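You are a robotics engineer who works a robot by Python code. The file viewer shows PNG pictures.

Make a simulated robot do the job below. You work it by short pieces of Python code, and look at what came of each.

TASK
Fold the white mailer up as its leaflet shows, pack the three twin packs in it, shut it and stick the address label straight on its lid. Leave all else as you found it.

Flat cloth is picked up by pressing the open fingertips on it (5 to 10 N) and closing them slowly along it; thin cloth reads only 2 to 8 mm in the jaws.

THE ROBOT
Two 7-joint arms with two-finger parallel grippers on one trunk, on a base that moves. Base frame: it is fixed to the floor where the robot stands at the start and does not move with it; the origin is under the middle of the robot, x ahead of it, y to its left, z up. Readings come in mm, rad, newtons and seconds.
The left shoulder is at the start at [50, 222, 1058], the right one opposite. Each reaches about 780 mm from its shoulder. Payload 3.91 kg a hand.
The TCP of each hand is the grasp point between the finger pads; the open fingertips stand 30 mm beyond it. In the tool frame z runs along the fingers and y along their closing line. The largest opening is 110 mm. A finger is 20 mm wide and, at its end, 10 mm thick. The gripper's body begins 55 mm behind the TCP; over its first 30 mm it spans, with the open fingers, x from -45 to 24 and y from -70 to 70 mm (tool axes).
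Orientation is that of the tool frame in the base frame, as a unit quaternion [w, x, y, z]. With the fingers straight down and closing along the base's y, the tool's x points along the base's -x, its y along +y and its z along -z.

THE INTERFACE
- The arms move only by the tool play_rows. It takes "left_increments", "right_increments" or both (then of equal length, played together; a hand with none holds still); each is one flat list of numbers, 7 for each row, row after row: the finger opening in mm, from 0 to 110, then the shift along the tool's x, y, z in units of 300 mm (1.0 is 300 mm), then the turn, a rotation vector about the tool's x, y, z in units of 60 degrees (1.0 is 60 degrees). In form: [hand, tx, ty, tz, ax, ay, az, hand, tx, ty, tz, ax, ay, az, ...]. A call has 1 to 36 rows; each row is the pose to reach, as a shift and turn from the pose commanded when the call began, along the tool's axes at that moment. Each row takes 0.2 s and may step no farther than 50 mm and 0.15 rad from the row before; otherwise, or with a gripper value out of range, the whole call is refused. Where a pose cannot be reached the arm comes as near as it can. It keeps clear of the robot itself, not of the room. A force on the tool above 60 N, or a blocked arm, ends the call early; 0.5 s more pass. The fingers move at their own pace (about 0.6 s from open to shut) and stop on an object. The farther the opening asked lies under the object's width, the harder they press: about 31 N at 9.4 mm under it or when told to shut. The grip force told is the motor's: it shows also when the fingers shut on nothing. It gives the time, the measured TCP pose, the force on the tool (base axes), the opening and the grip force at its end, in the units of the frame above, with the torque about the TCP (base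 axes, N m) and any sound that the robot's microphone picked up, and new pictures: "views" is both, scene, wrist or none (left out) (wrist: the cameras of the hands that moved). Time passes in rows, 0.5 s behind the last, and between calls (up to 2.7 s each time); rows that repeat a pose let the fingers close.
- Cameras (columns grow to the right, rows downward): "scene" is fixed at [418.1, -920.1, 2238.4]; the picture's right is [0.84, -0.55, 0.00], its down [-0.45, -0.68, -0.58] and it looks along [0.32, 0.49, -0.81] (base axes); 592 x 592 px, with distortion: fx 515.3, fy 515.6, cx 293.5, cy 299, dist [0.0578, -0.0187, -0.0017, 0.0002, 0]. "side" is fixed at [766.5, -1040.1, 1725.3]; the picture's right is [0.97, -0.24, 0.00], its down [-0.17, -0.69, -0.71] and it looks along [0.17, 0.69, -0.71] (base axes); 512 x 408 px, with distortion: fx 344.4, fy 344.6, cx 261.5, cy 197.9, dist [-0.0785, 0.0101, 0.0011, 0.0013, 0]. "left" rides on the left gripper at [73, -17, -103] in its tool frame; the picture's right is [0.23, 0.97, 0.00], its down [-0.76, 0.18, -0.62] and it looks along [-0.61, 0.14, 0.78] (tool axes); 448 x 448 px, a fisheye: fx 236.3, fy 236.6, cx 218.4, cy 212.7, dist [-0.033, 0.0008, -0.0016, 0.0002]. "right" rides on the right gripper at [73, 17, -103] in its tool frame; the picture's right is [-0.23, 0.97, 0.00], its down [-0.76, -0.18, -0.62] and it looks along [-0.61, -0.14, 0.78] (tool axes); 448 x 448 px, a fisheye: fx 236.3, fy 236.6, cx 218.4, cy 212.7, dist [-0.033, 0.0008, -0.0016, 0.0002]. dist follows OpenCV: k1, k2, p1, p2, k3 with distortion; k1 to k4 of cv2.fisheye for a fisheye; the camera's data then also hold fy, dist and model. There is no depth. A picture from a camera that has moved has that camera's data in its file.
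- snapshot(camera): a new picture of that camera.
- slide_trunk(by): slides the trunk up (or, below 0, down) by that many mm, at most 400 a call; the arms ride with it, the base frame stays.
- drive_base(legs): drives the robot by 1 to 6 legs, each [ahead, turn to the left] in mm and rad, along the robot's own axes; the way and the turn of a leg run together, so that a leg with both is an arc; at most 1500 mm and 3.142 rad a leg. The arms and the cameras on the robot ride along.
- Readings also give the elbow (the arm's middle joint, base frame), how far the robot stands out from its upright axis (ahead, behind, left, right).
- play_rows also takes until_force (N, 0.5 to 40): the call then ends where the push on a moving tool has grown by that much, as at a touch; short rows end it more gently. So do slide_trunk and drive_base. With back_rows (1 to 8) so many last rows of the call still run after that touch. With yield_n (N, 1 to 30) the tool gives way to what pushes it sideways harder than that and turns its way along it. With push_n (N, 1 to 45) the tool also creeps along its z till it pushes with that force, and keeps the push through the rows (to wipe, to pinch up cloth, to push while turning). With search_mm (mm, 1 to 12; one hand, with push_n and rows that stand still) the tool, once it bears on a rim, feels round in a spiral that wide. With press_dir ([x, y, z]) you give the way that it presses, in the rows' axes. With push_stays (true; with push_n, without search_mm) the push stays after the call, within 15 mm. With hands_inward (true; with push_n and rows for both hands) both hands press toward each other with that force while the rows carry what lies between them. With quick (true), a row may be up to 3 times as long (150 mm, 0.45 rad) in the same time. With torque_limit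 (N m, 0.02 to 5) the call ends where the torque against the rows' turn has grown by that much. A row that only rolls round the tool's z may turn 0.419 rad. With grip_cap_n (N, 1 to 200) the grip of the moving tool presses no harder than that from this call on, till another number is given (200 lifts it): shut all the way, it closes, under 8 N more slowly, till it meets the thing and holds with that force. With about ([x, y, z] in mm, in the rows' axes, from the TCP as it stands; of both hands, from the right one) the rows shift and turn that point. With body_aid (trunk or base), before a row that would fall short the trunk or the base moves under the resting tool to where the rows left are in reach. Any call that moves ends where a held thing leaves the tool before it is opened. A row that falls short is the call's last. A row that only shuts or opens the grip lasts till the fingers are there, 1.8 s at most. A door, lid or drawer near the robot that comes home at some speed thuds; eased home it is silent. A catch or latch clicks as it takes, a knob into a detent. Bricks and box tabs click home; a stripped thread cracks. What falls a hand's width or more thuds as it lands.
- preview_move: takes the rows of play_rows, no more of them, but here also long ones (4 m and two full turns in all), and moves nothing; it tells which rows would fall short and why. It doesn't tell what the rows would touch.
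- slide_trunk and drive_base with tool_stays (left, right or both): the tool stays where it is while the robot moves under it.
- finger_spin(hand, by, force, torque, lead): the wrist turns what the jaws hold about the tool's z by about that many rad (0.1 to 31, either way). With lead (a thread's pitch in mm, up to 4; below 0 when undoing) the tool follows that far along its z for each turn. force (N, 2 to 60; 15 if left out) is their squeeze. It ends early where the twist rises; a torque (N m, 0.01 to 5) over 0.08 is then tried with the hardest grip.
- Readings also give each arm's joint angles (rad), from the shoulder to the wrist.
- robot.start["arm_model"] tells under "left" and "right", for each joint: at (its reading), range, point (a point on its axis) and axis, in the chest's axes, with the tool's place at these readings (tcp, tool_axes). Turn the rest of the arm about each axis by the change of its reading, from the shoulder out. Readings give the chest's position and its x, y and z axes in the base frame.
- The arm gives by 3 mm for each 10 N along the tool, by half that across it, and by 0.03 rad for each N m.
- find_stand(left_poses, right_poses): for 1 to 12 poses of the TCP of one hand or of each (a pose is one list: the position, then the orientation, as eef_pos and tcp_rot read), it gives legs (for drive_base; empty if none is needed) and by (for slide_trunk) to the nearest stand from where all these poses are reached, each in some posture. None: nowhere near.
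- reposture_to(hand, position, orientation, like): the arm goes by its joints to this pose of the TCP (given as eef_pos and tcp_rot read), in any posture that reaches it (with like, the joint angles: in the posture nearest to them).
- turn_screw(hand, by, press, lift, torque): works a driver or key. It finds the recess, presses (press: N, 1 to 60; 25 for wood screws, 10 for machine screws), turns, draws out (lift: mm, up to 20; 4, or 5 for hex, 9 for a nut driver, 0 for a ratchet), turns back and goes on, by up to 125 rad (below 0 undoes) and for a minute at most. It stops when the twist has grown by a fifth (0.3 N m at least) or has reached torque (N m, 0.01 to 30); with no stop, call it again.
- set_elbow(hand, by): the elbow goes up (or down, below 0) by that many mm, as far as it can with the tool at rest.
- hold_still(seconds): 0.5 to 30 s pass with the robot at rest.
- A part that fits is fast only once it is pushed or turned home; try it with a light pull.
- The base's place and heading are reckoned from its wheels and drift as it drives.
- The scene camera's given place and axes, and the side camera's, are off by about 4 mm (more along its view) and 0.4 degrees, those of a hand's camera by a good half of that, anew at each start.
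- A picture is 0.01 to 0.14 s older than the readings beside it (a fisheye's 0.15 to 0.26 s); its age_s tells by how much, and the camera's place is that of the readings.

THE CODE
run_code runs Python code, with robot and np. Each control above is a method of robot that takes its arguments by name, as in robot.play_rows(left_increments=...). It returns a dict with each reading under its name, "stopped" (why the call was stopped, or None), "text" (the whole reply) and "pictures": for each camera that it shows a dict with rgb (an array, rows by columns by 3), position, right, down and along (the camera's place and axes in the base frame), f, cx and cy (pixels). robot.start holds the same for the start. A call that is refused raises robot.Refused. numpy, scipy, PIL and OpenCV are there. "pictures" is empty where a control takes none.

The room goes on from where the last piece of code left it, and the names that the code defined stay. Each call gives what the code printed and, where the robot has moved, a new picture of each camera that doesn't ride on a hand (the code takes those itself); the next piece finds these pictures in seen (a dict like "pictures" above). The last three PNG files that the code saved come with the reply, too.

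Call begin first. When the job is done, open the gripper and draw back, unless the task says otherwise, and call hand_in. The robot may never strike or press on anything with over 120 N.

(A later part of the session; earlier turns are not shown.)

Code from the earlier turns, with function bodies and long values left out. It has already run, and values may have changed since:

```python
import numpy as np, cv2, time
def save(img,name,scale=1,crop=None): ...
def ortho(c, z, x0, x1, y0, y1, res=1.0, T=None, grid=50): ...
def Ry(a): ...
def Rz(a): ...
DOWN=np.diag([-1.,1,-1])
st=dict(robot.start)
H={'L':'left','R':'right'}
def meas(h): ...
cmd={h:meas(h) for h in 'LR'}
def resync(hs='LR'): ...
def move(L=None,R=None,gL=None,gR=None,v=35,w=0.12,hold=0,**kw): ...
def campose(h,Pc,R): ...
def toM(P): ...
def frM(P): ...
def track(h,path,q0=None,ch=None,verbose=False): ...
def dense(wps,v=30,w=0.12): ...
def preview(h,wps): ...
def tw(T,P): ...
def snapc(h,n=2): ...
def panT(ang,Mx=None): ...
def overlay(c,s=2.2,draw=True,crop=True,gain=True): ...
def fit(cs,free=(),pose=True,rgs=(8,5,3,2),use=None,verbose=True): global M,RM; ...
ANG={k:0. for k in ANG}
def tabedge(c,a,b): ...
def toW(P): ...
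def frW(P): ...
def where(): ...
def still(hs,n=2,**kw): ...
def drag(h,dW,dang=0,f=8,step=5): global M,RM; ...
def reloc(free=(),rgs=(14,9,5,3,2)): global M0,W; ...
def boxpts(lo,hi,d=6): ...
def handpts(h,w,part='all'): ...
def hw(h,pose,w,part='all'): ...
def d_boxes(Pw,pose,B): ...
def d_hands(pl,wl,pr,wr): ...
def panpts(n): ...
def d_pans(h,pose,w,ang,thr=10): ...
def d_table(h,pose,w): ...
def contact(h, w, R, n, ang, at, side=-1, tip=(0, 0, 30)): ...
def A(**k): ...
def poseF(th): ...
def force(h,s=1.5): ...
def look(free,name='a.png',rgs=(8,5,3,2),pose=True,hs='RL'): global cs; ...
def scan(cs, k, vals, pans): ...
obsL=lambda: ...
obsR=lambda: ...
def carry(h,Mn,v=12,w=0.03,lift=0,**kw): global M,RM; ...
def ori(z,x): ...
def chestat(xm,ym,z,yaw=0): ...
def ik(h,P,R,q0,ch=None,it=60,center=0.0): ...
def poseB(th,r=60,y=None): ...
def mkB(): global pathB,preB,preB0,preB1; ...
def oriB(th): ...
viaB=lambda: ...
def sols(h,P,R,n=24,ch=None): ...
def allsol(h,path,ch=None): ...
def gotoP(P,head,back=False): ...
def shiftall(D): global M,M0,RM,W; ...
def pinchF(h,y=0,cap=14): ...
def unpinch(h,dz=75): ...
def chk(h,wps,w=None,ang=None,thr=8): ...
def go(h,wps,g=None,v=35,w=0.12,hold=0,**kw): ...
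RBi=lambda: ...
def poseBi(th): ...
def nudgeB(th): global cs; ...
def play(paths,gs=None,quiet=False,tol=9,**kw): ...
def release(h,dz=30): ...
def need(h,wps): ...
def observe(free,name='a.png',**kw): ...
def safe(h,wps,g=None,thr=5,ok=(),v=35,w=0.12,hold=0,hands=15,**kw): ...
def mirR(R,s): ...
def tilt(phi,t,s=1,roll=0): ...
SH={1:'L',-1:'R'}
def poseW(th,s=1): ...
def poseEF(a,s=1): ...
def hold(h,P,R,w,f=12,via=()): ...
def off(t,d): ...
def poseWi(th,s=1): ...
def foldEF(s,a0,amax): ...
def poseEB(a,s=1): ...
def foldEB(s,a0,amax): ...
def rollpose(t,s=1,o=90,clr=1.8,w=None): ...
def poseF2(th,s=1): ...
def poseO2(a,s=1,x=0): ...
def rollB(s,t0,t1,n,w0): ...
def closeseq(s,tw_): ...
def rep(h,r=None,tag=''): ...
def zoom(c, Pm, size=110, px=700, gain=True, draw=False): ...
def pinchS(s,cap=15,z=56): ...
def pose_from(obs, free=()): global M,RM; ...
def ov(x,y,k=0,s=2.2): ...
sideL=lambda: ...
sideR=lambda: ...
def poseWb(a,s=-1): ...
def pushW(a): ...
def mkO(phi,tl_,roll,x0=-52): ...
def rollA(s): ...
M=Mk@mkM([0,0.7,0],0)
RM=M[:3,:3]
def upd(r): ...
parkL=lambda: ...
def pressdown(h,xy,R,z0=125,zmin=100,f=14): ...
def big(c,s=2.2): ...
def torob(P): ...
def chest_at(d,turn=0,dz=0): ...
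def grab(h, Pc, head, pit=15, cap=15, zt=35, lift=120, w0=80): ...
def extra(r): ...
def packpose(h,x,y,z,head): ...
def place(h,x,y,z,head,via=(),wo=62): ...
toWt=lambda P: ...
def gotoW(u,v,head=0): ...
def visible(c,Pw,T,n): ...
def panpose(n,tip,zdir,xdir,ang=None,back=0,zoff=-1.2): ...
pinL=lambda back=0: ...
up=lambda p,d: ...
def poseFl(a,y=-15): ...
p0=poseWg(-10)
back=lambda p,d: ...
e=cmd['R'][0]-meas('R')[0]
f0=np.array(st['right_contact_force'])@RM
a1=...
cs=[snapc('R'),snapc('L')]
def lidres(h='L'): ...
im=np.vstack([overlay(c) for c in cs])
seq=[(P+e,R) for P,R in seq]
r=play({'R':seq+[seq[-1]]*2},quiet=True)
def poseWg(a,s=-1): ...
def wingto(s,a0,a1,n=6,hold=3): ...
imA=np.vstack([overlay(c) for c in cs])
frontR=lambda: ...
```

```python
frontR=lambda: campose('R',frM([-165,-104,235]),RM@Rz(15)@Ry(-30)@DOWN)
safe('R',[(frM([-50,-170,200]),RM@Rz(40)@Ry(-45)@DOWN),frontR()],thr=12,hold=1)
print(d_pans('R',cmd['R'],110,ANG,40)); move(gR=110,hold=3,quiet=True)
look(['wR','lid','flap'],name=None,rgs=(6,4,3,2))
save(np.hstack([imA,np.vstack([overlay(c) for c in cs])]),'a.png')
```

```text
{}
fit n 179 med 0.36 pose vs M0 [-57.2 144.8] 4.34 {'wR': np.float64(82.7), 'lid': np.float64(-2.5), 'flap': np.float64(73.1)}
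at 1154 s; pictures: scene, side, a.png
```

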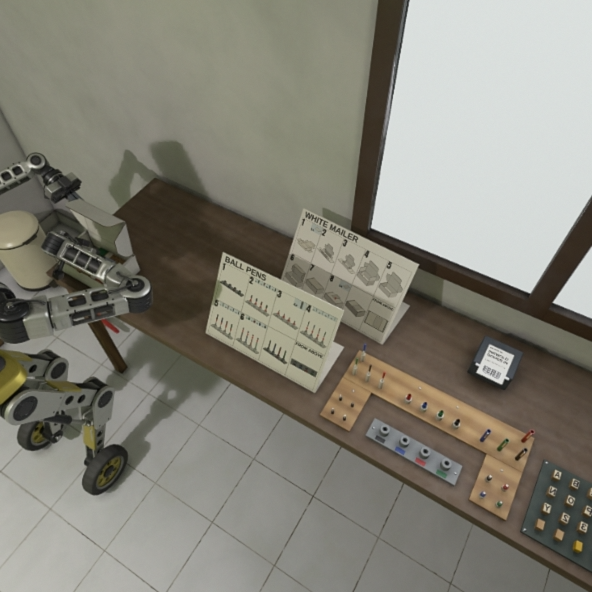

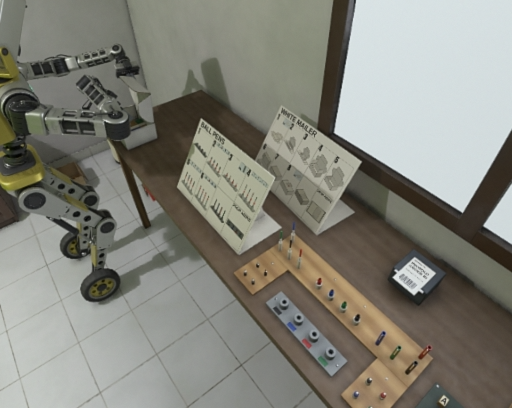

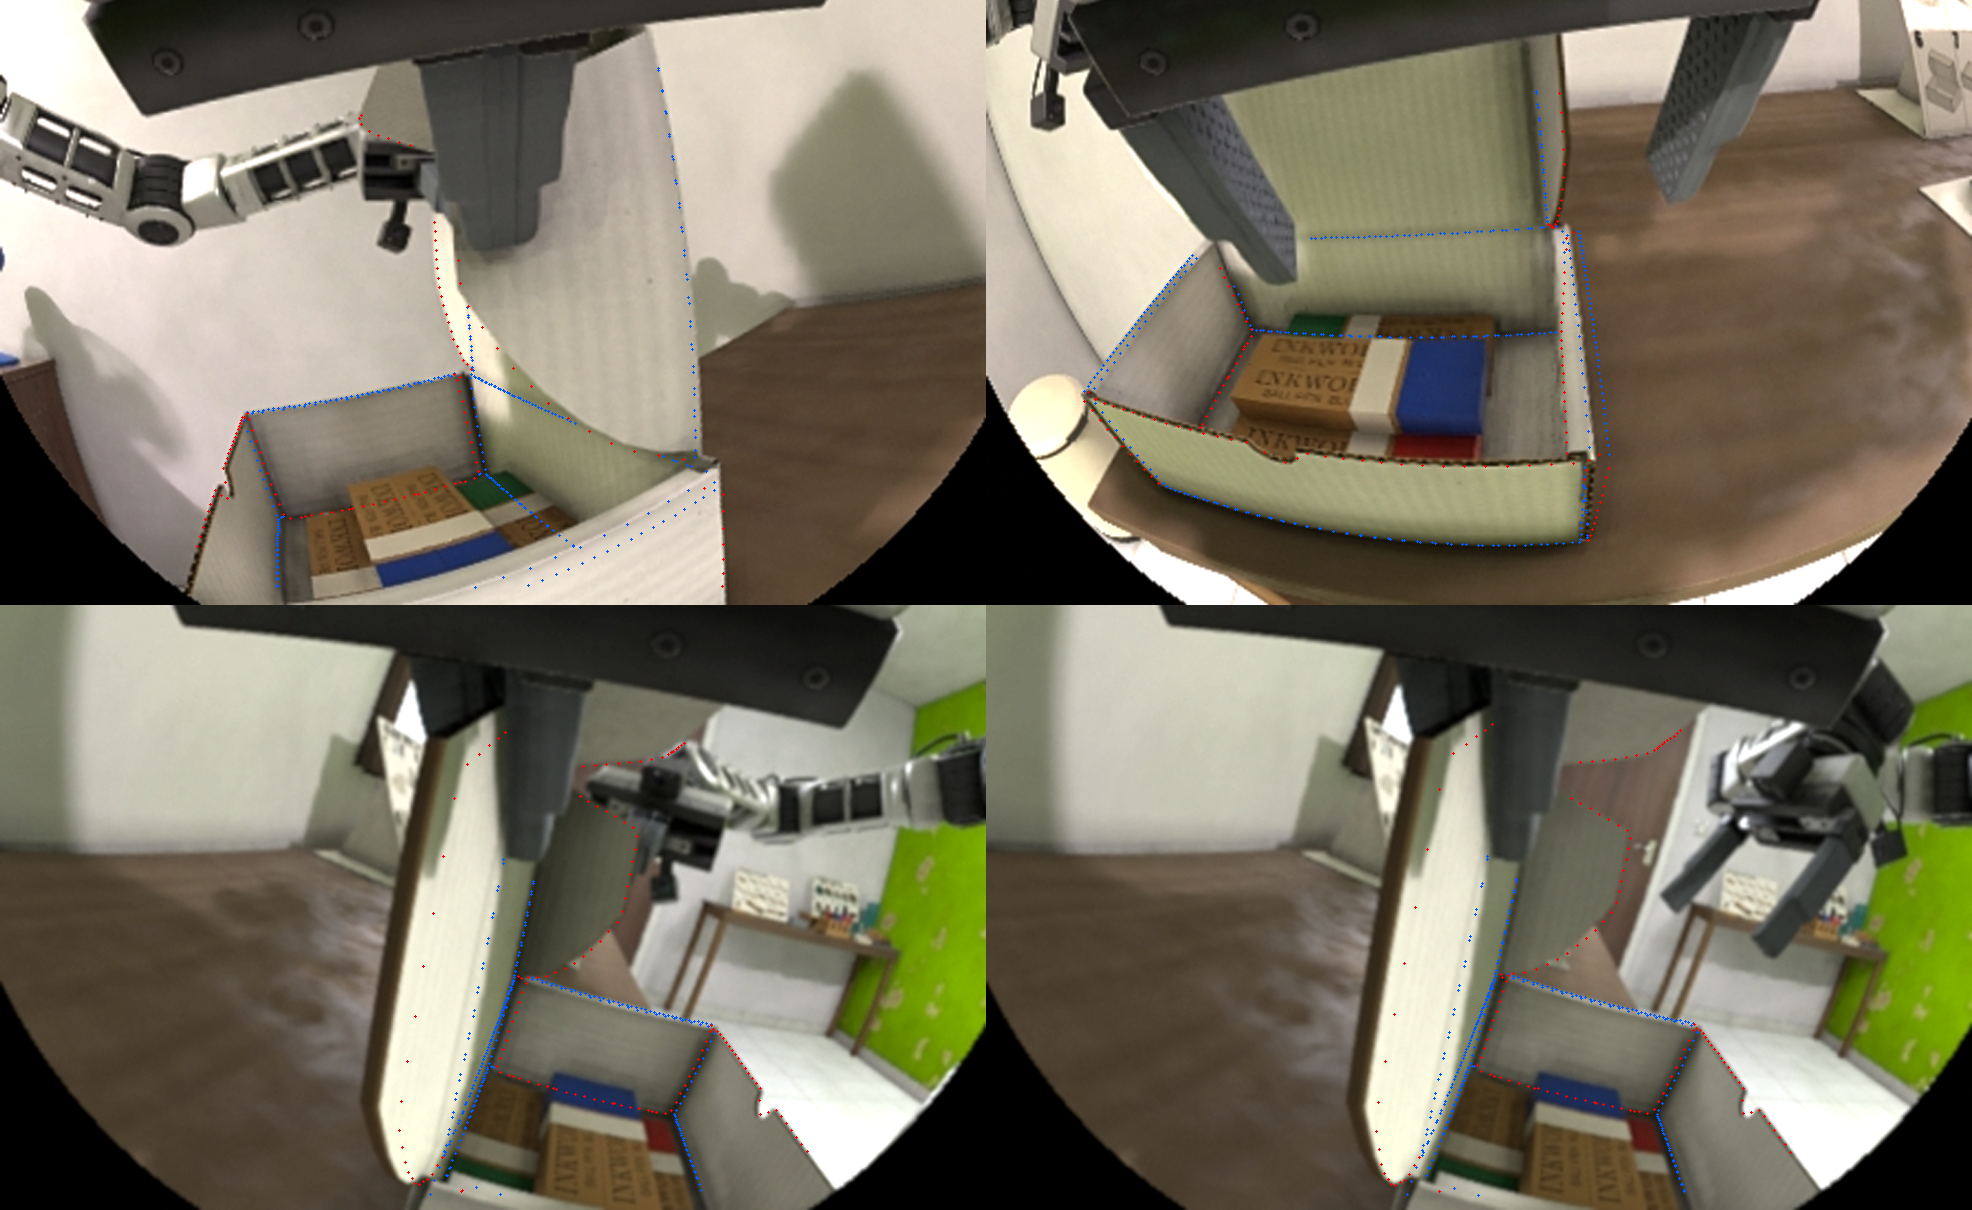

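```python
c=snapc('R',6)
save(np.hstack([zoom(c,[70,-107,85],70,700),zoom(c,[50,-107,130],200,700)]),'a.png')
save(ortho(c,79,-90,100,-135,135,0.25,M,10),'b.png'); print(toM(c['position']))
```

```text
[-166.2 -103.9  232. ]
at 1154 s; pictures: a.png, b.png
```

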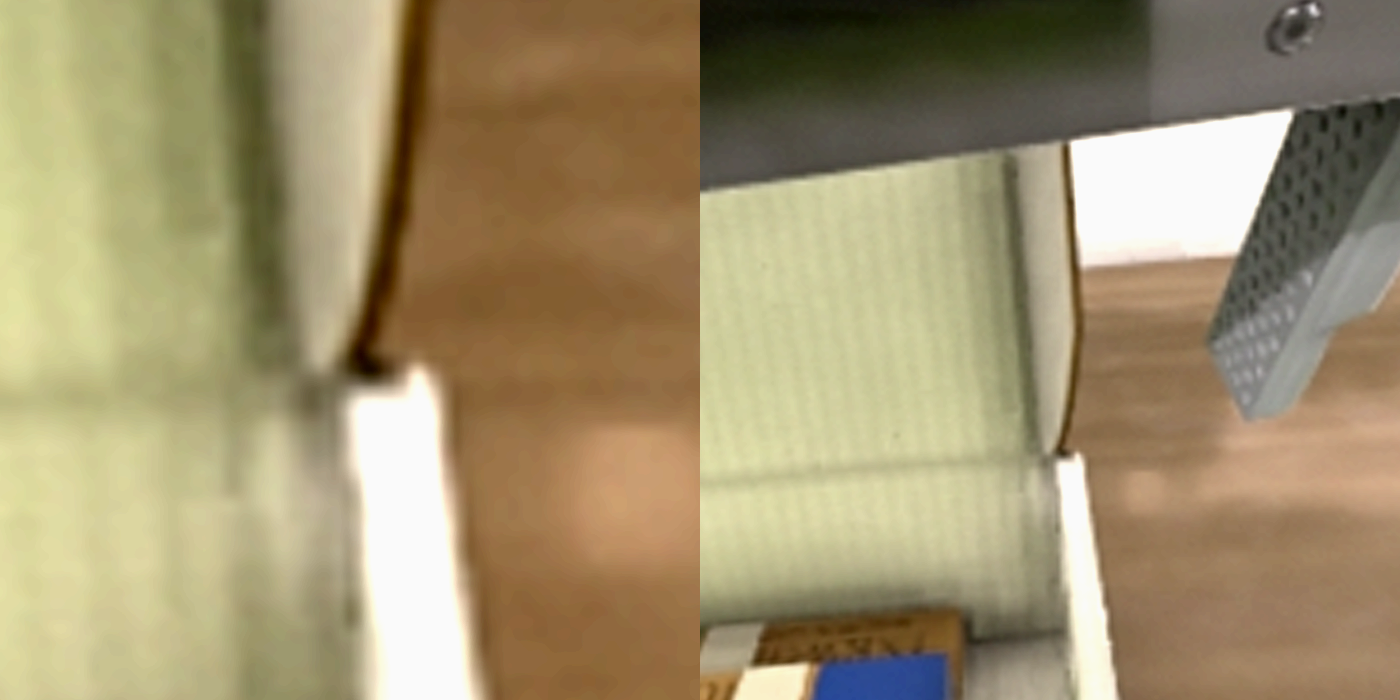

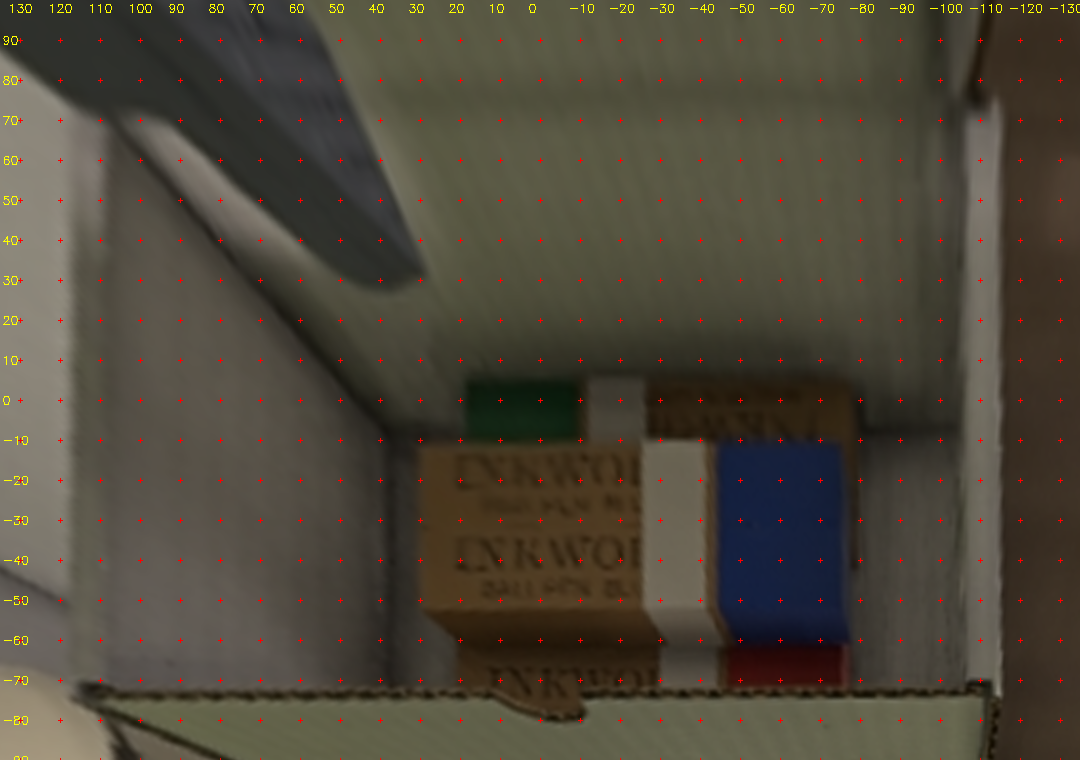

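```python
ANG.update(oL=90,oR=90,iL=90,iR=90)
def wingover(s,a1):
    global e,f0
    S=SH[s]; p0=poseWg(68,s)
    for a in (a1-10,a1): print(a,d_pans(S,poseWg(a,s),0,A(**{'w'+S:a}),12))
    move(**{'g'+S:0},hold=3,quiet=True)
    safe(S,[(frM([-50,170*s,200]),tilt(-40,45,s)),(frM([-10,200*s,200]),p0[1]),back(p0,35)],thr=12,hold=1); e=cmd[S][0]-meas(S)[0]
    safe(S,[(p0[0]+e,p0[1])],thr=3,hold=2,v=12); f0=np.array(st[H[S]+'_contact_force'])@RM
    wingto(s,72,115,9,0); wingto(s,118,a1,6,4); ANG['w'+S]=a1
    look(['w'+S],name=None,rgs=(6,4,3,2)); im=np.vstack([overlay(c) for c in cs])
    wingto(s,a1-5,72,10,0); resync(S); ANG['w'+S]=90
    safe(S,[back(cmd[S],40)],thr=3); return im
imA=wingover(-1,136)
safe('R',[(frM([-50,-170,200]),RM@Rz(40)@Ry(-45)@DOWN),frontR()],thr=12,hold=1); move(gR=110,hold=3,quiet=True)
look(['wR','lid','flap'],name=None,rgs=(6,4,3,2))
save(np.hstack([imA,np.vstack([overlay(c) for c in cs])]),'a.png')
c=snapc('R',6)
save(np.hstack([zoom(c,[70,-107,85],70,700),zoom(c,[50,-107,130],200,700)]),'b.png')
```

```text
126 {'wR': 1.7}
136 {'wR': 1.4}
115 pos [  31.7 -113.1  180.1] w 0.0 gf 23.3 F [ 0.5 -2.3  0.3] 
136 pos [ 37.8 -98.4 177.6] w 0.0 gf 22.6 F [ 0.2 -4.2  1. ] 
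fit n 178 med 0.23 pose vs M0 [-57.  142.3] 4.52 {'wR': np.float64(135.3)}
72 pos [  37.7 -154.7  178.7] w 0.0 gf 22.4 F [ 0.7 -0.5  1.6] 
fit n 188 med 0.36 pose vs M0 [-57.5 146.4] 4.66 {'wR': np.float64(89.0), 'lid': np.float64(-2.9), 'flap': np.float64(74.0)}
at 1176 s; pictures: scene, side, a.png, b.png
```

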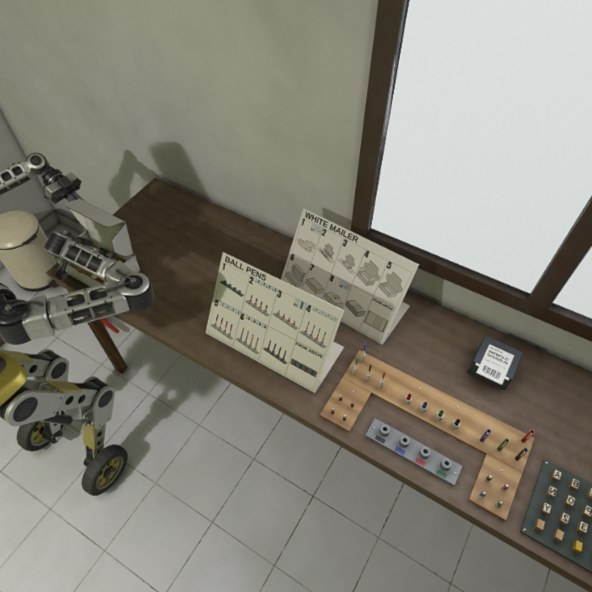

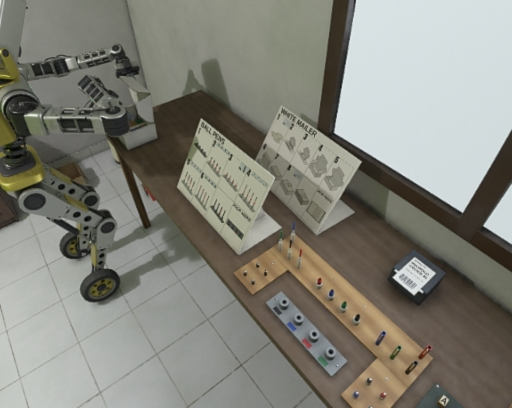

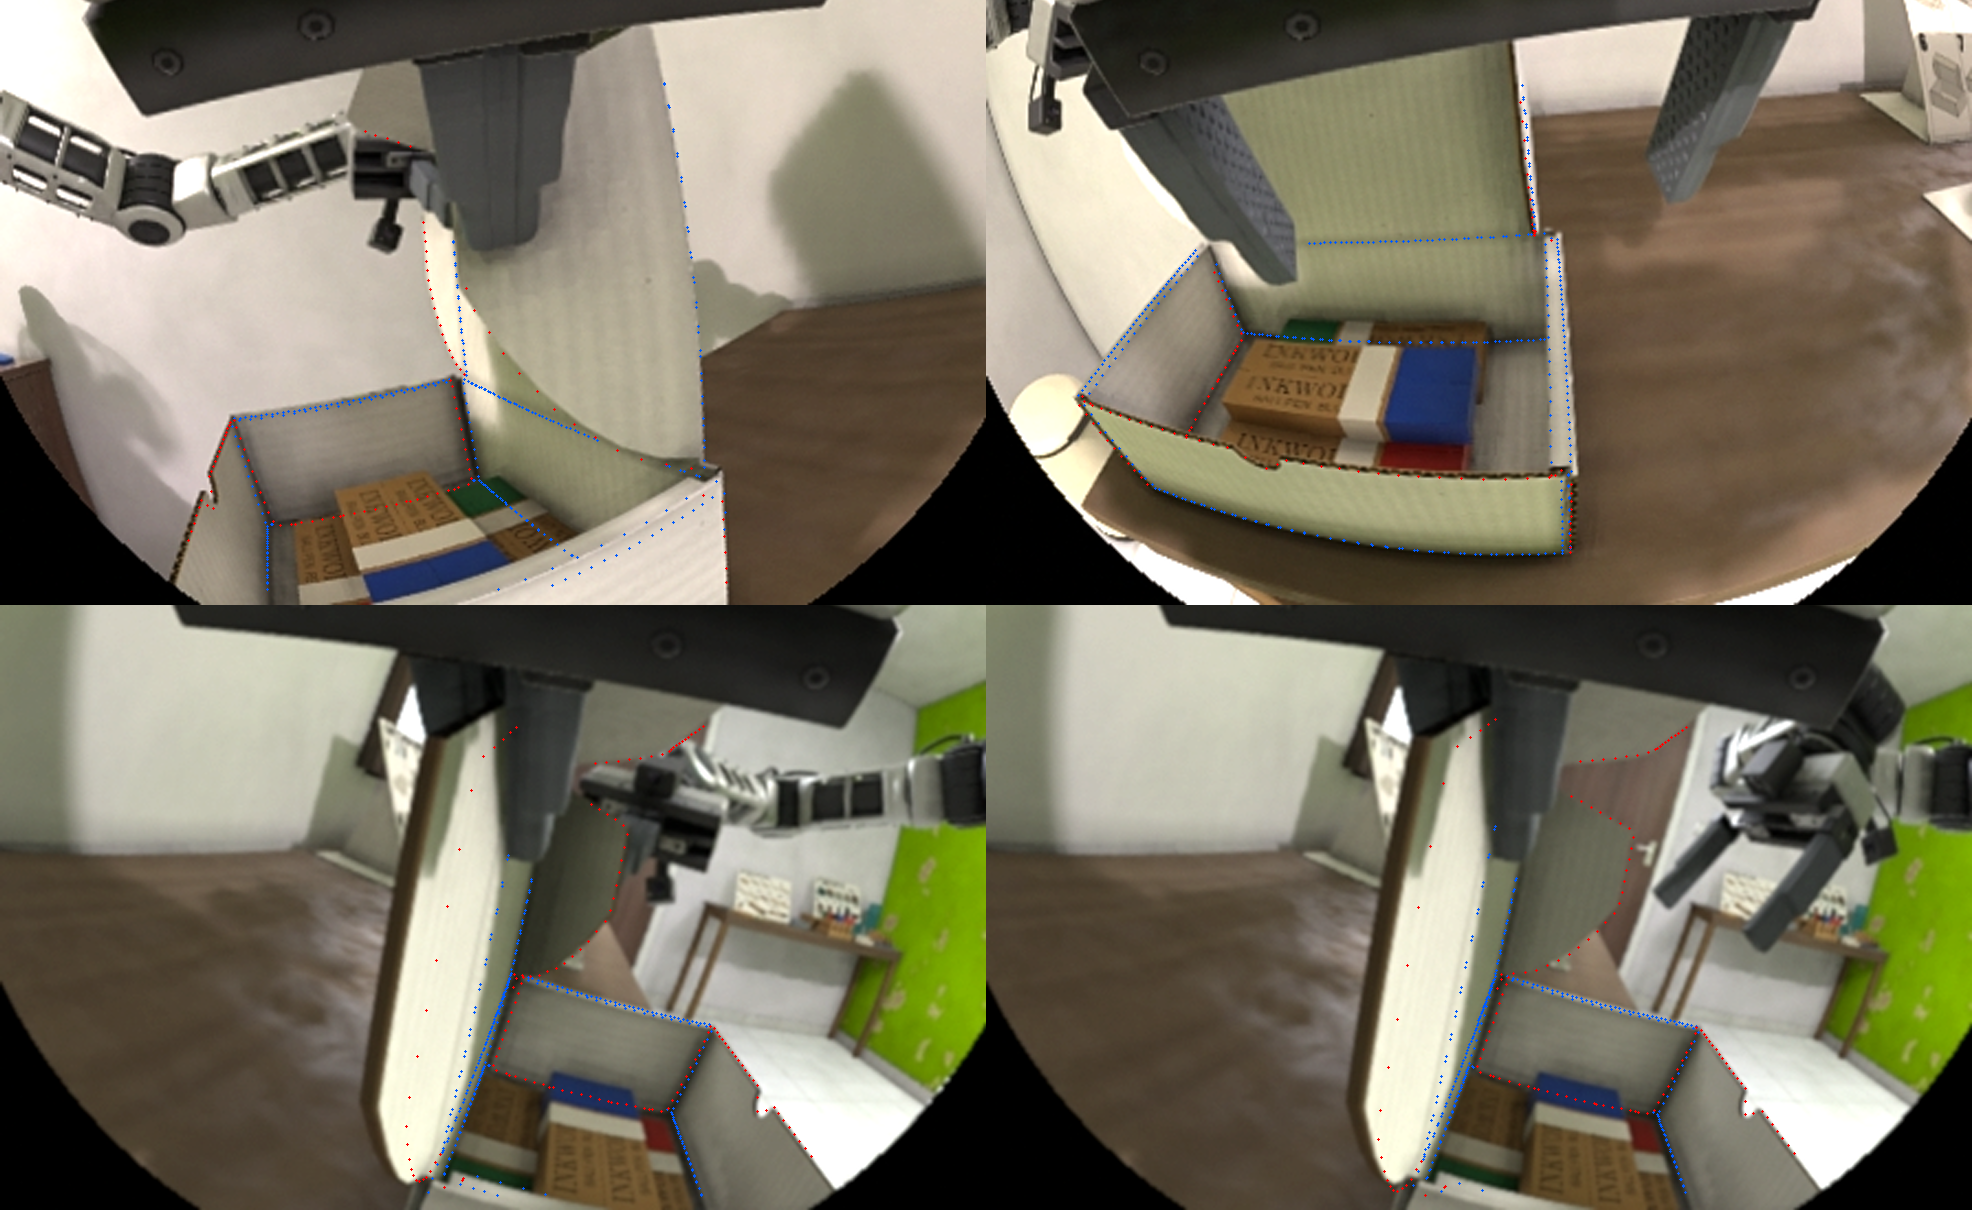

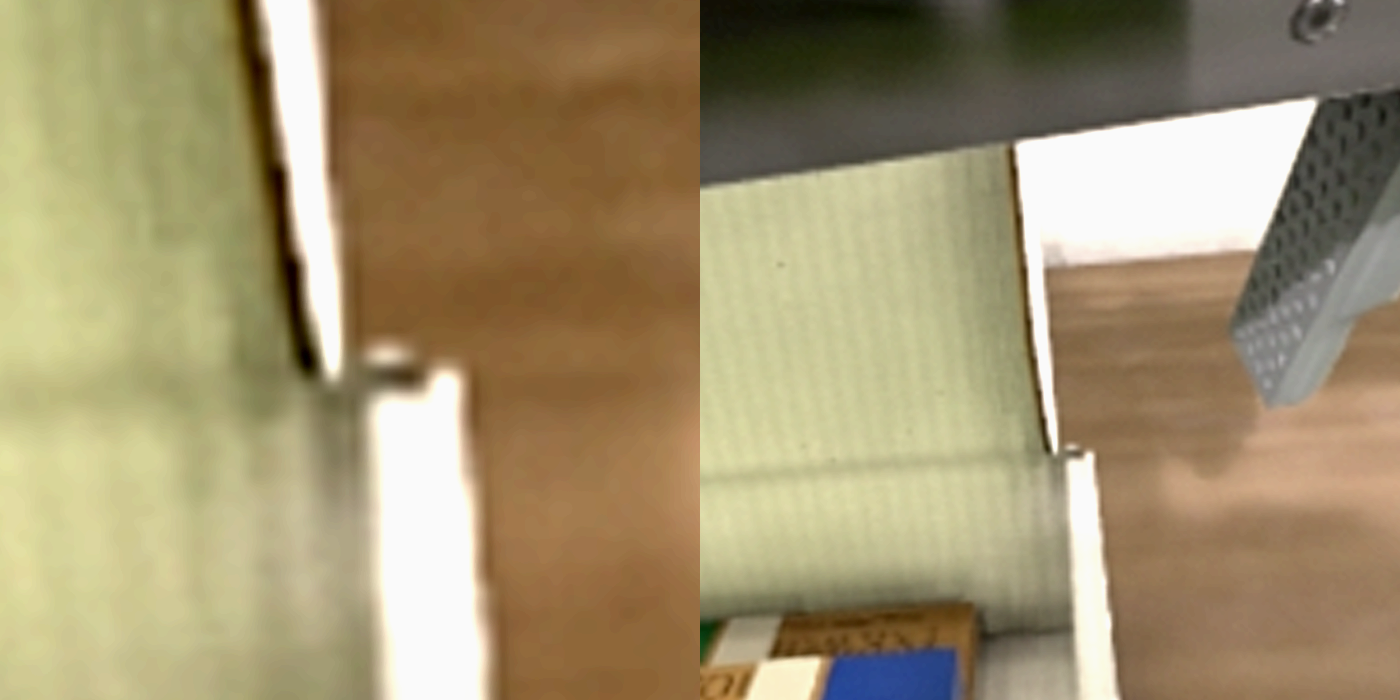

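```python
ANG['wR']=91
pinR=lambda b=0: panpose('flap',(312,22),(-.906,.423,0),(-.423,-.906,0),back=b)
print(toM(pinR()[0]),d_pans('R',pinR(),34,ANG,25),d_hands(cmd['L'],3,pinR(),34))
move(gR=36,hold=3,quiet=True)
mid=(frM([-70,-60,250]),pinR()[1])
chk('R',[mid,pinR(85),pinR()],36); print(preview('R',[mid,pinR(85),pinR()]))
for a in (0,30,60,90,110,125,138):
    p_=poseWg(a,1); print(a,toM(p_[0]),d_pans('L',p_,0,A(wL=a),12),round(d_hands(p_,0,pinR(),3)),d_pans('R',pinR(),3,A(wL=a),20))
print(track('L',[poseWg(a,1) for a in range(-10,140,10)])[0])
```

```text
[ 54.9   9.3 235.9] {'lid': 16.9, 'flap': 15.8, 'flap/body': 12.8} 48.81635073871553
chk R {} table 158 hands 49 ik [31.31, 2.59, 0.01]
right hand would fall short: row 1, 2 (row 1: joint 4 at its end (1 is at the shoulder); short by 36.0 mm and 0.768 rad; another posture of the arm reaches the last pose; with body_aid the robot looks for a place from which the rows are in reach)
0 [105.1 187.8 172.2] {'wL': 0.1} 137 {'lid': 12.8, 'flap': 0.3, 'flap/body': 12.8}
30 [ 73.7 185.5 175.8] {'wL': 0.8} 131 {'lid': 12.8, 'flap': 0.3, 'flap/body': 12.8}
60 [ 46.6 167.1 178.8] {'wL': 1.0} 115 {'lid': 12.8, 'flap': 0.3, 'flap/body': 12.8}
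90 [ 32.1 137.1 180.2] {'wL': 0.8} 92 {'lid': 12.8, 'flap': 0.3, 'flap/body': 12.8}
110 [ 31.1 117.3 180.1] {'wL': 1.0} 76 {'lid': 12.8, 'flap': 0.3, 'flap/body': 12.8}
125 [ 33.7 104.9 179.6] {'wL': 1.2} 67 {'lid': 12.8, 'flap': 0.3, 'flap/body': 12.8}
138 [ 38.9  95.4 178.9] {'wL': 1.7} 59 {'lid': 12.8, 'flap': 0.3, 'flap/body': 12.8}
[0.0, 0.0, 0.37]
at 1180 s; pictures: scene, side
```

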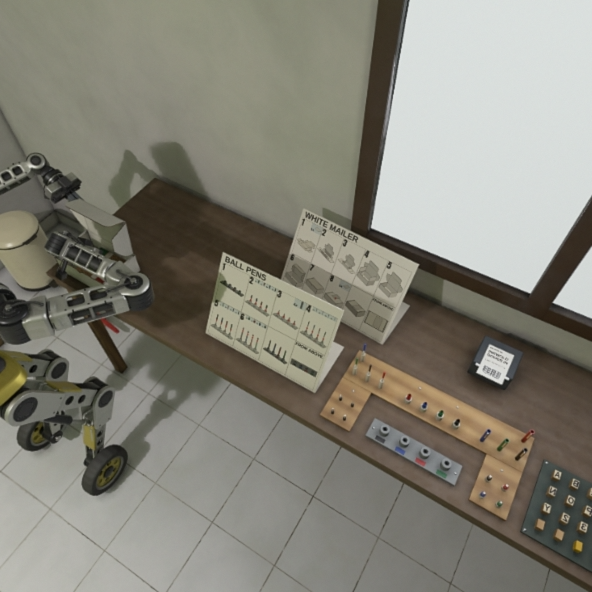

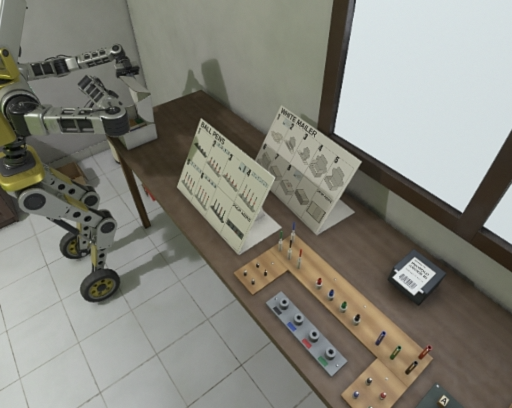

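```python
for sk in (0,10,20):
  for y in (22,):
    pinR=lambda b=0: panpose('flap',(312,y),(-np.cos(np.radians(sk)),np.sin(np.radians(sk)),0),(0,-1,0),back=b)
    mid=(frM([-30,-20,235]),RM@Rz(30)@Ry(-35)@DOWN@Rz(-30))
    print(sk,toM(pinR(78)[0])); o=chk('R',[mid,pinR(78),pinR()],36); print(preview('R',[mid,pinR(78),pinR()])[:200])
    print(np.round(track('R',dense([cmd['R'],mid,pinR(78),pinR()],30,0.2))[1],2)[::2].tolist())
```

```text
0 [-19.5  22.  267.5]
chk R {} table 161 hands 47 ik [0.0, 0.0, 0.21]
every row is in reach
[[1.52, 0.66, -1.49, 2.29, 1.03, -1.5, 1.2], [1.62, 0.57, -1.51, 2.21, 1.09, -1.41, 0.85], [1.73, 0.44, -1.58, 2.16, 1.04, -1.45, 0.66], [1.86, 0.25, -1.73, 2.15, 0.89, -1.6, 0.63], [1.98, 0.05, -1.9, 2.12, 0.76, -1.72, 0.58], [1.92, 0.08, -1.97, 1.98, 0.66, -1.58, 0.52]]
10 [-18.    3.2 266.8]
chk R {} table 161 hands 48 ik [0.0, 0.0, 0.21]
every row is in reach
[[1.52, 0.66, -1.49, 2.29, 1.03, -1.5, 1.2], [1.62, 0.57, -1.51, 2.21, 1.09, -1.41, 0.85], [1.71, 0.48, -1.57, 2.19, 1.02, -1.41, 0.63], [1.81, 0.37, -1.71, 2.23, 0.79, -1.52, 0.57], [1.89, 0.26, -1.87, 2.26, 0.55, -1.6, 0.48], [1.82, 0.27, -1.9, 2.1, 0.46, -1.47, 0.41]]
20 [-13.5 -14.9 264.9]
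chk R {} table 161 hands 49 ik [0.0, 0.0, 0.17]
every row is in reach
[[1.52, 0.66, -1.49, 2.29, 1.03, -1.5, 1.2], [1.62, 0.57, -1.51, 2.21, 1.09, -1.41, 0.85], [1.7, 0.51, -1.57, 2.21, 1.0, -1.38, 0.61], [1.75, 0.49, -1.69, 2.29, 0.71, -1.4, 0.49], [1.77, 0.5, -1.82, 2.35, 0.37, -1.4, 0.33], [1.68, 0.46, -1.81, 2.16, 0.31, -1.28, 0.27]]
at 1180 s; pictures: scene, side
```

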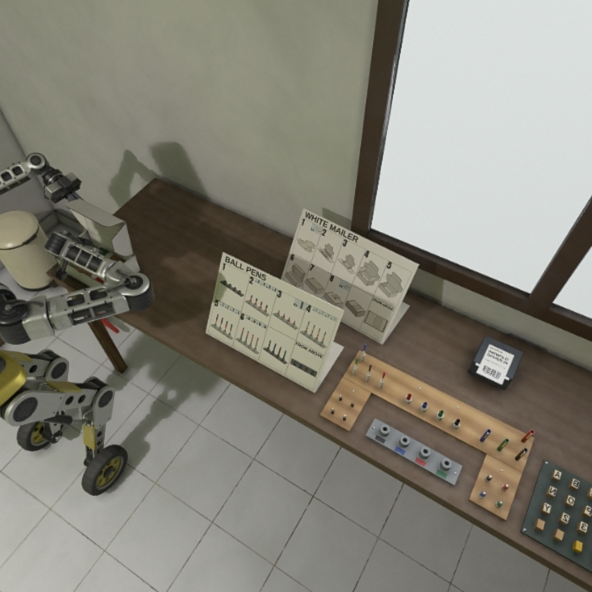

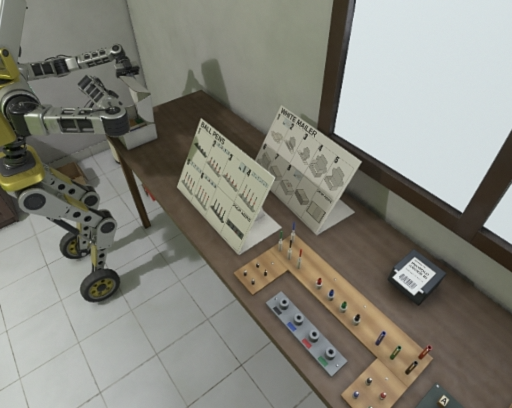

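```python
sk=5; pinR=lambda b=0: panpose('flap',(312,22),(-np.cos(np.radians(sk)),np.sin(np.radians(sk)),0),(0,-1,0),back=b)
safe('R',[mid,pinR(78)],thr=10,hold=2,w=0.08); e=cmd['R'][0]-meas('R')[0]
look(['flap','lid'],name=None,rgs=(6,4,3,2)); im=np.vstack([overlay(c) for c in cs])
safe('R',[(pinR(50)[0]+e,pinR()[1]),(pinR()[0]+e,pinR()[1])],thr=6,hold=2,v=12); f0=np.array(st['right_contact_force'])@RM
r=play({'R':[cmd['R']]*6},{'R':0},grip_cap_n=200,quiet=True); rep('R',r)
play({'L':[cmd['L']]*4},{'L':34},quiet=True); rep('R'); resync('L')
safe('L',[back(cmd['L'],120)],thr=3,hold=2,v=15)
look(['wL','lid'],name=None,rgs=(6,4,3,2)); where()
save(np.hstack([im,np.vstack([overlay(c) for c in cs])]),'a.png')
```

```text
fit n 160 med 0.31 pose vs M0 [-57.6 145.4] 3.79 {'flap': np.float64(68.9), 'lid': np.float64(-1.9)}
 pos [ 52.9  19.6 244.1] w 2.4 gf 31.0 F [ 2.2 -0.6  4.2] 
 pos [ 52.3  19.6 244.2] w 2.4 gf 30.9 F [1.8 0.3 3.1] 
fit n 143 med 0.26 pose vs M0 [-59.  144.6] 2.64 {'wL': np.float64(1.3), 'lid': np.float64(-2.4)}
box in W [ 104.8 -165.2] -1.41 robot in W [-335.6 -185.4] 1.8 robot in M [-439.8  -31. ]
at 1192 s; pictures: scene, side, a.png
```

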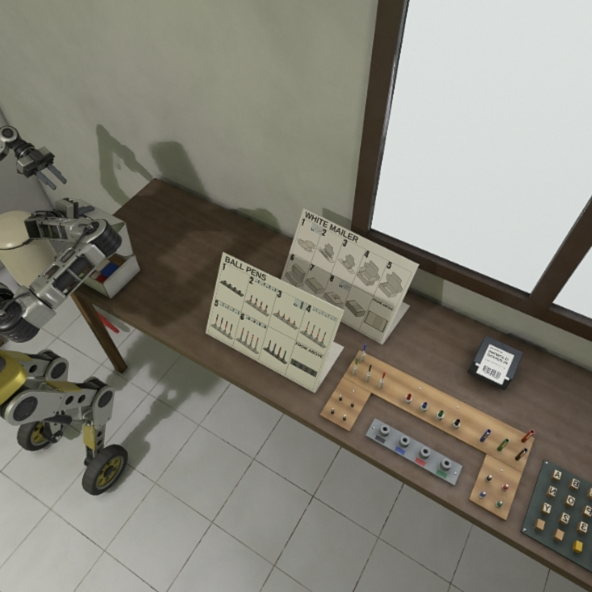

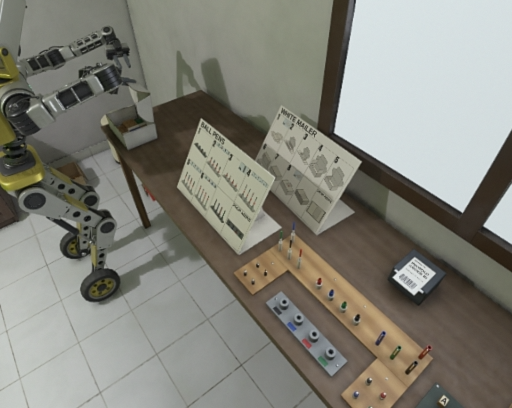

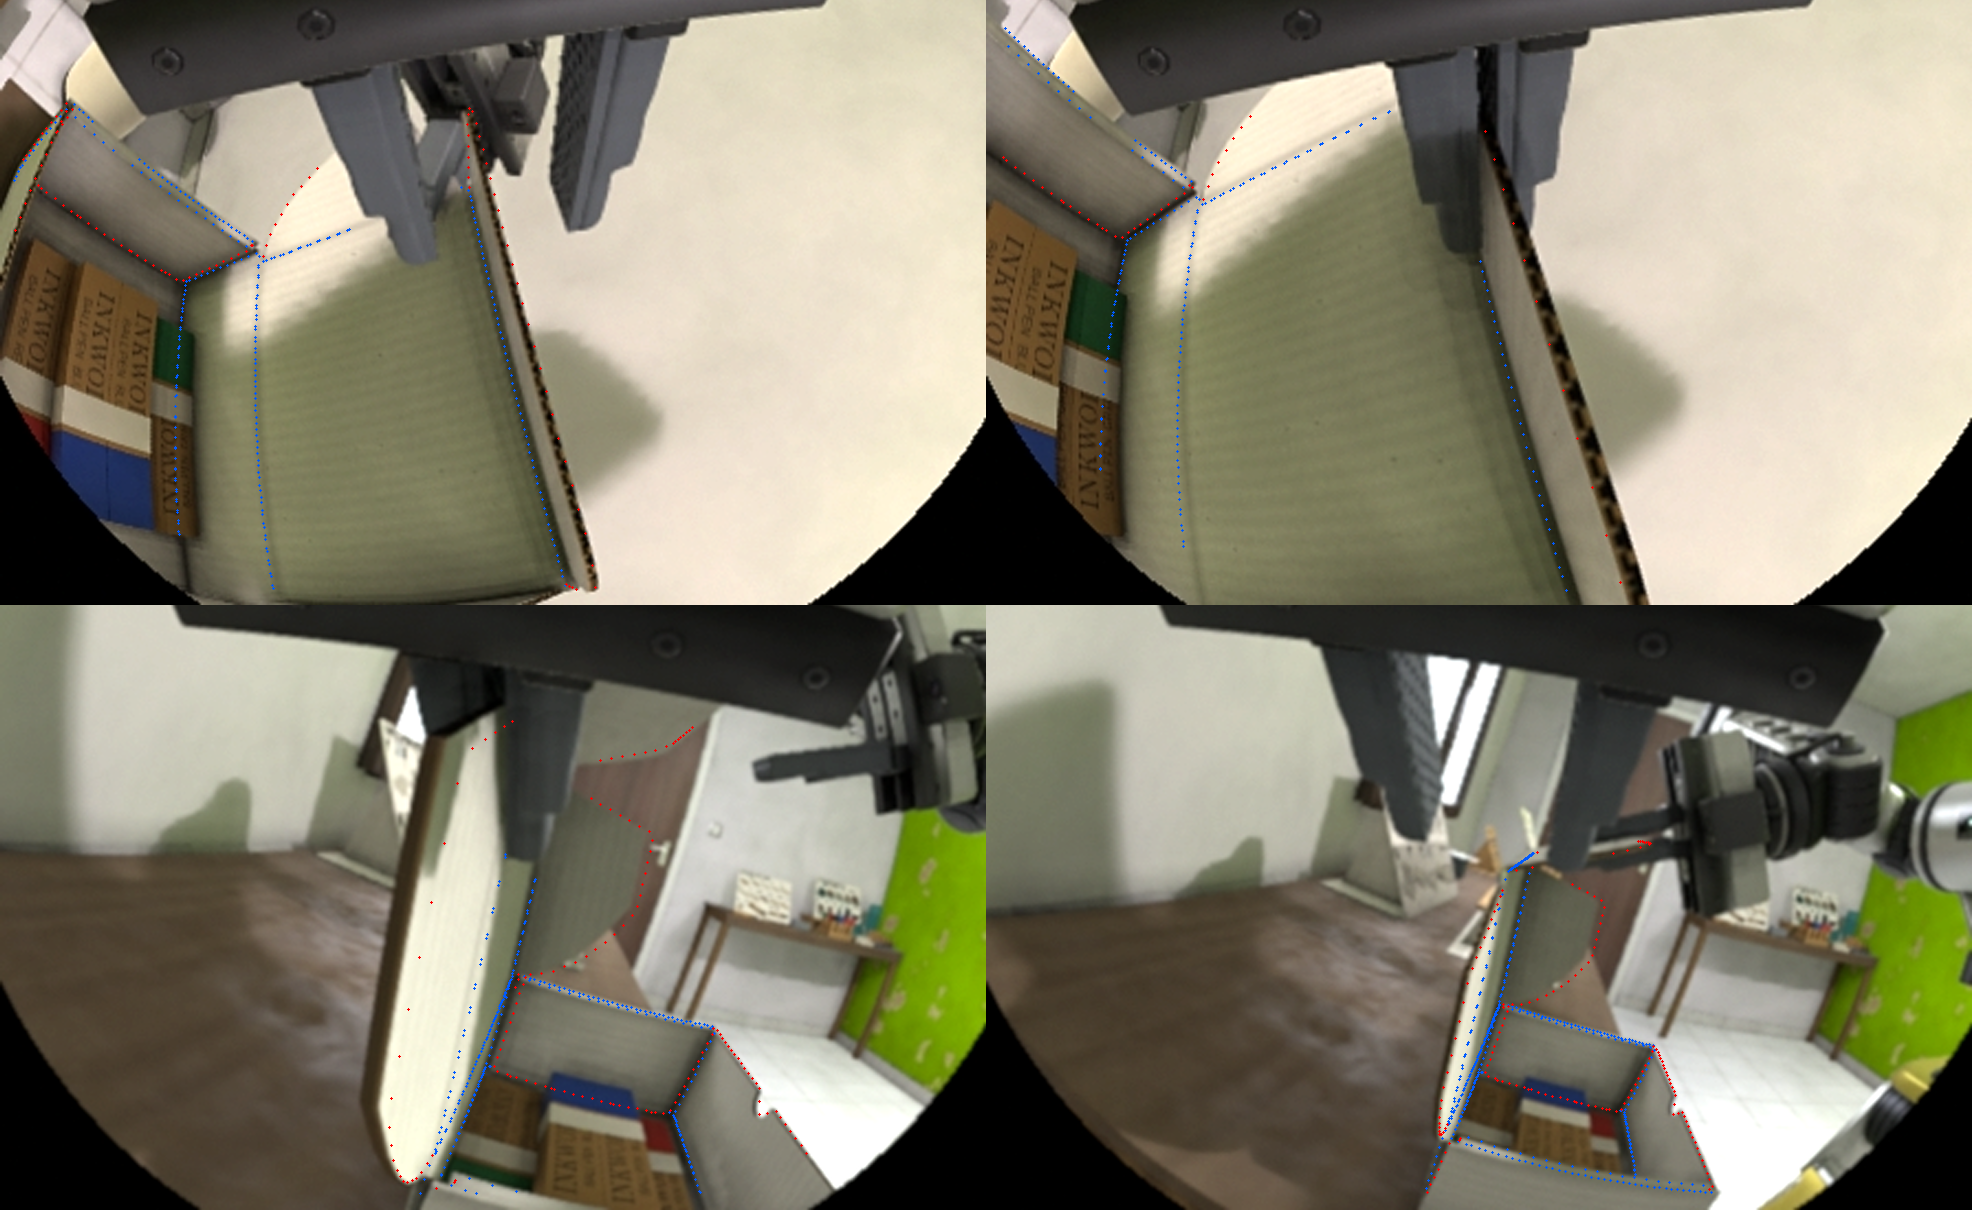

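```python
move(R=(cmd['R'][0]+[0,0,-1.2],None),hold=2,quiet=True); rep('R')
p0=poseWg(-16,1)
move(gL=0,hold=3,quiet=True)
safe('L',[back(p0,70)],thr=12,hold=1); e=cmd['L'][0]-meas('L')[0]
safe('L',[(p0[0]+e,p0[1])],thr=3,hold=2,v=12); f0=np.array(st['left_contact_force'])@RM; rep('L')
for a0,a1 in ((-11,20),(25,45),(50,70)):
    wingto(1,a0,a1,6,2); print('  R',np.array(st['right_contact_force'])@RM,np.array(st['right_ft_torque'])@RM,st['right_gripper_width'])
ANG['wL']=70
look(['wL','lid'],name=None,rgs=(8,5,3,2)); where(); im=np.vstack([overlay(c) for c in cs])
save(im,'a.png')
```

```text
pos [ 52.3  19.5 242.5] w 2.4 gf 31.3 F [ 0.7 -1.1  5.4] 
Traceback (most recent call last):
  File "code161", line 4, in <module>
    safe('L',[back(p0,70)],thr=12,hold=1); e=cmd['L'][0]-meas('L')[0]
    ~~~~^^^^^^^^^^^^^^^^^^^^^^^^^^^^^^^^^
  File "code65", line 18, in safe
    need(h,wps); kw.setdefault('quiet',True)
    ~~~~^^^^^^^
  File "code61", line 16, in need
    if 'every row is in reach' not in t: raise RuntimeError(t)
                                         ^^^^^^^^^^^^^^^^^^^^^
RuntimeError: left hand would fall short: row 1 (row 1: the arm is stretched; short by 12.0 mm and 0.035 rad; no clear posture reaches the last pose from here; it does with the base 100.0 mm ahead and 0.0 to the left; it does with the tool turned by [0.401, -0.07, 0.332] rad about the base axes; with body_aid the robot looks for a place from which the rows are in reach)
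at 1194 s; pictures: scene, side
```

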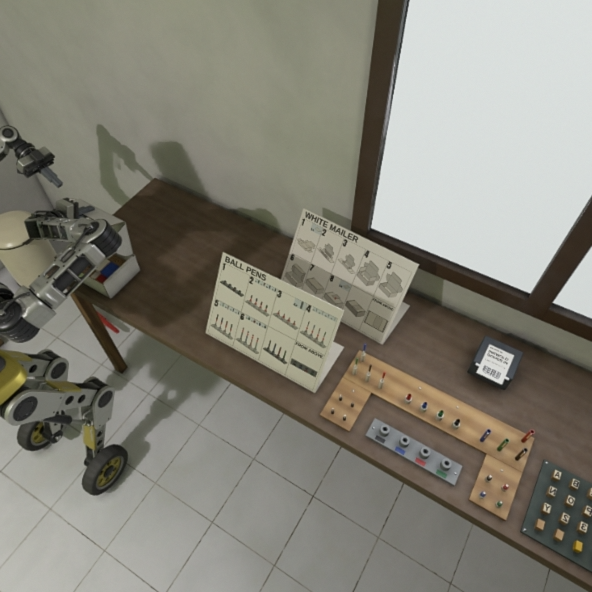

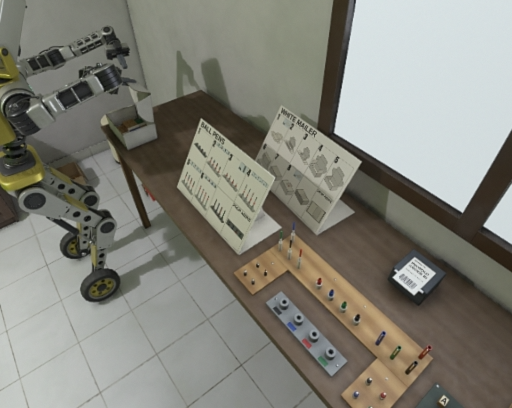

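```python
def poseWg(a,s=-1):
    S=SH[s]; return contact(S,0,tilt(np.interp(a,[0,60,130],[-89,-86,-72]),64,s),'w'+S,A(**{'w'+S:a}),(236,np.interp(a,[0,90,130],[160,157,157])*s))
p0=poseWg(-9,1); print(toM(p0[0]),toM(cmd['L'][0]))
safe('L',[(frM([95,225,205]),p0[1]),back(p0,35)],thr=8,hold=1); e=cmd['L'][0]-meas('L')[0]
safe('L',[(p0[0]+e,p0[1])],thr=3,hold=2,v=12); f0=np.array(st['left_contact_force'])@RM; rep('L')
for a0,a1 in ((-5,20),(25,45),(50,70)):
    wingto(1,a0,a1,6,2); print('  R',np.array(st['right_contact_force'])@RM,np.array(st['right_ft_torque'])@RM,st['right_gripper_width'])
ANG['wL']=70
look(['wL','lid'],name=None,rgs=(8,5,3,2)); where(); im=np.vstack([overlay(c) for c in cs])
save(im,'a.png')
```

```text
[112.  183.9 171.1] [ 98.5 215.  254.6]
 pos [112.6 183.7 172.1] w 0.0 gf 24.4 F [0. 0. 0.] 
20 pos [ 82.1 186.5 174.7] w 0.0 gf 24.5 F [ 3.4 -2.6 -0.7] 
  R [-2.3 -0.3  5.4] [-0.  -0.3  0.2] 2.4
45 pos [ 58.4 178.  178.7] w 0.0 gf 24.3 F [ 2.8 -1.5 -0.6] 
  R [-2.4  0.4  6.5] [ 0.  -0.3  0.3] 2.4
70 pos [ 39.9 157.6 180.9] w 0.0 gf 24.0 F [ 2.6 -0.8  0. ] 
  R [-1.4 -0.8  5.9] [ 0.  -0.2  0.3] 2.4
fit n 111 med 0.27 pose vs M0 [-58.8 144.2] 3.24 {'wL': np.float64(80.2), 'lid': np.float64(-3.7)}
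box in W [ 104.9 -165.6] -0.81 robot in W [-335.6 -185.4] 1.8 robot in M [-440.2  -26. ]
at 1202 s; pictures: scene, side, a.png
```

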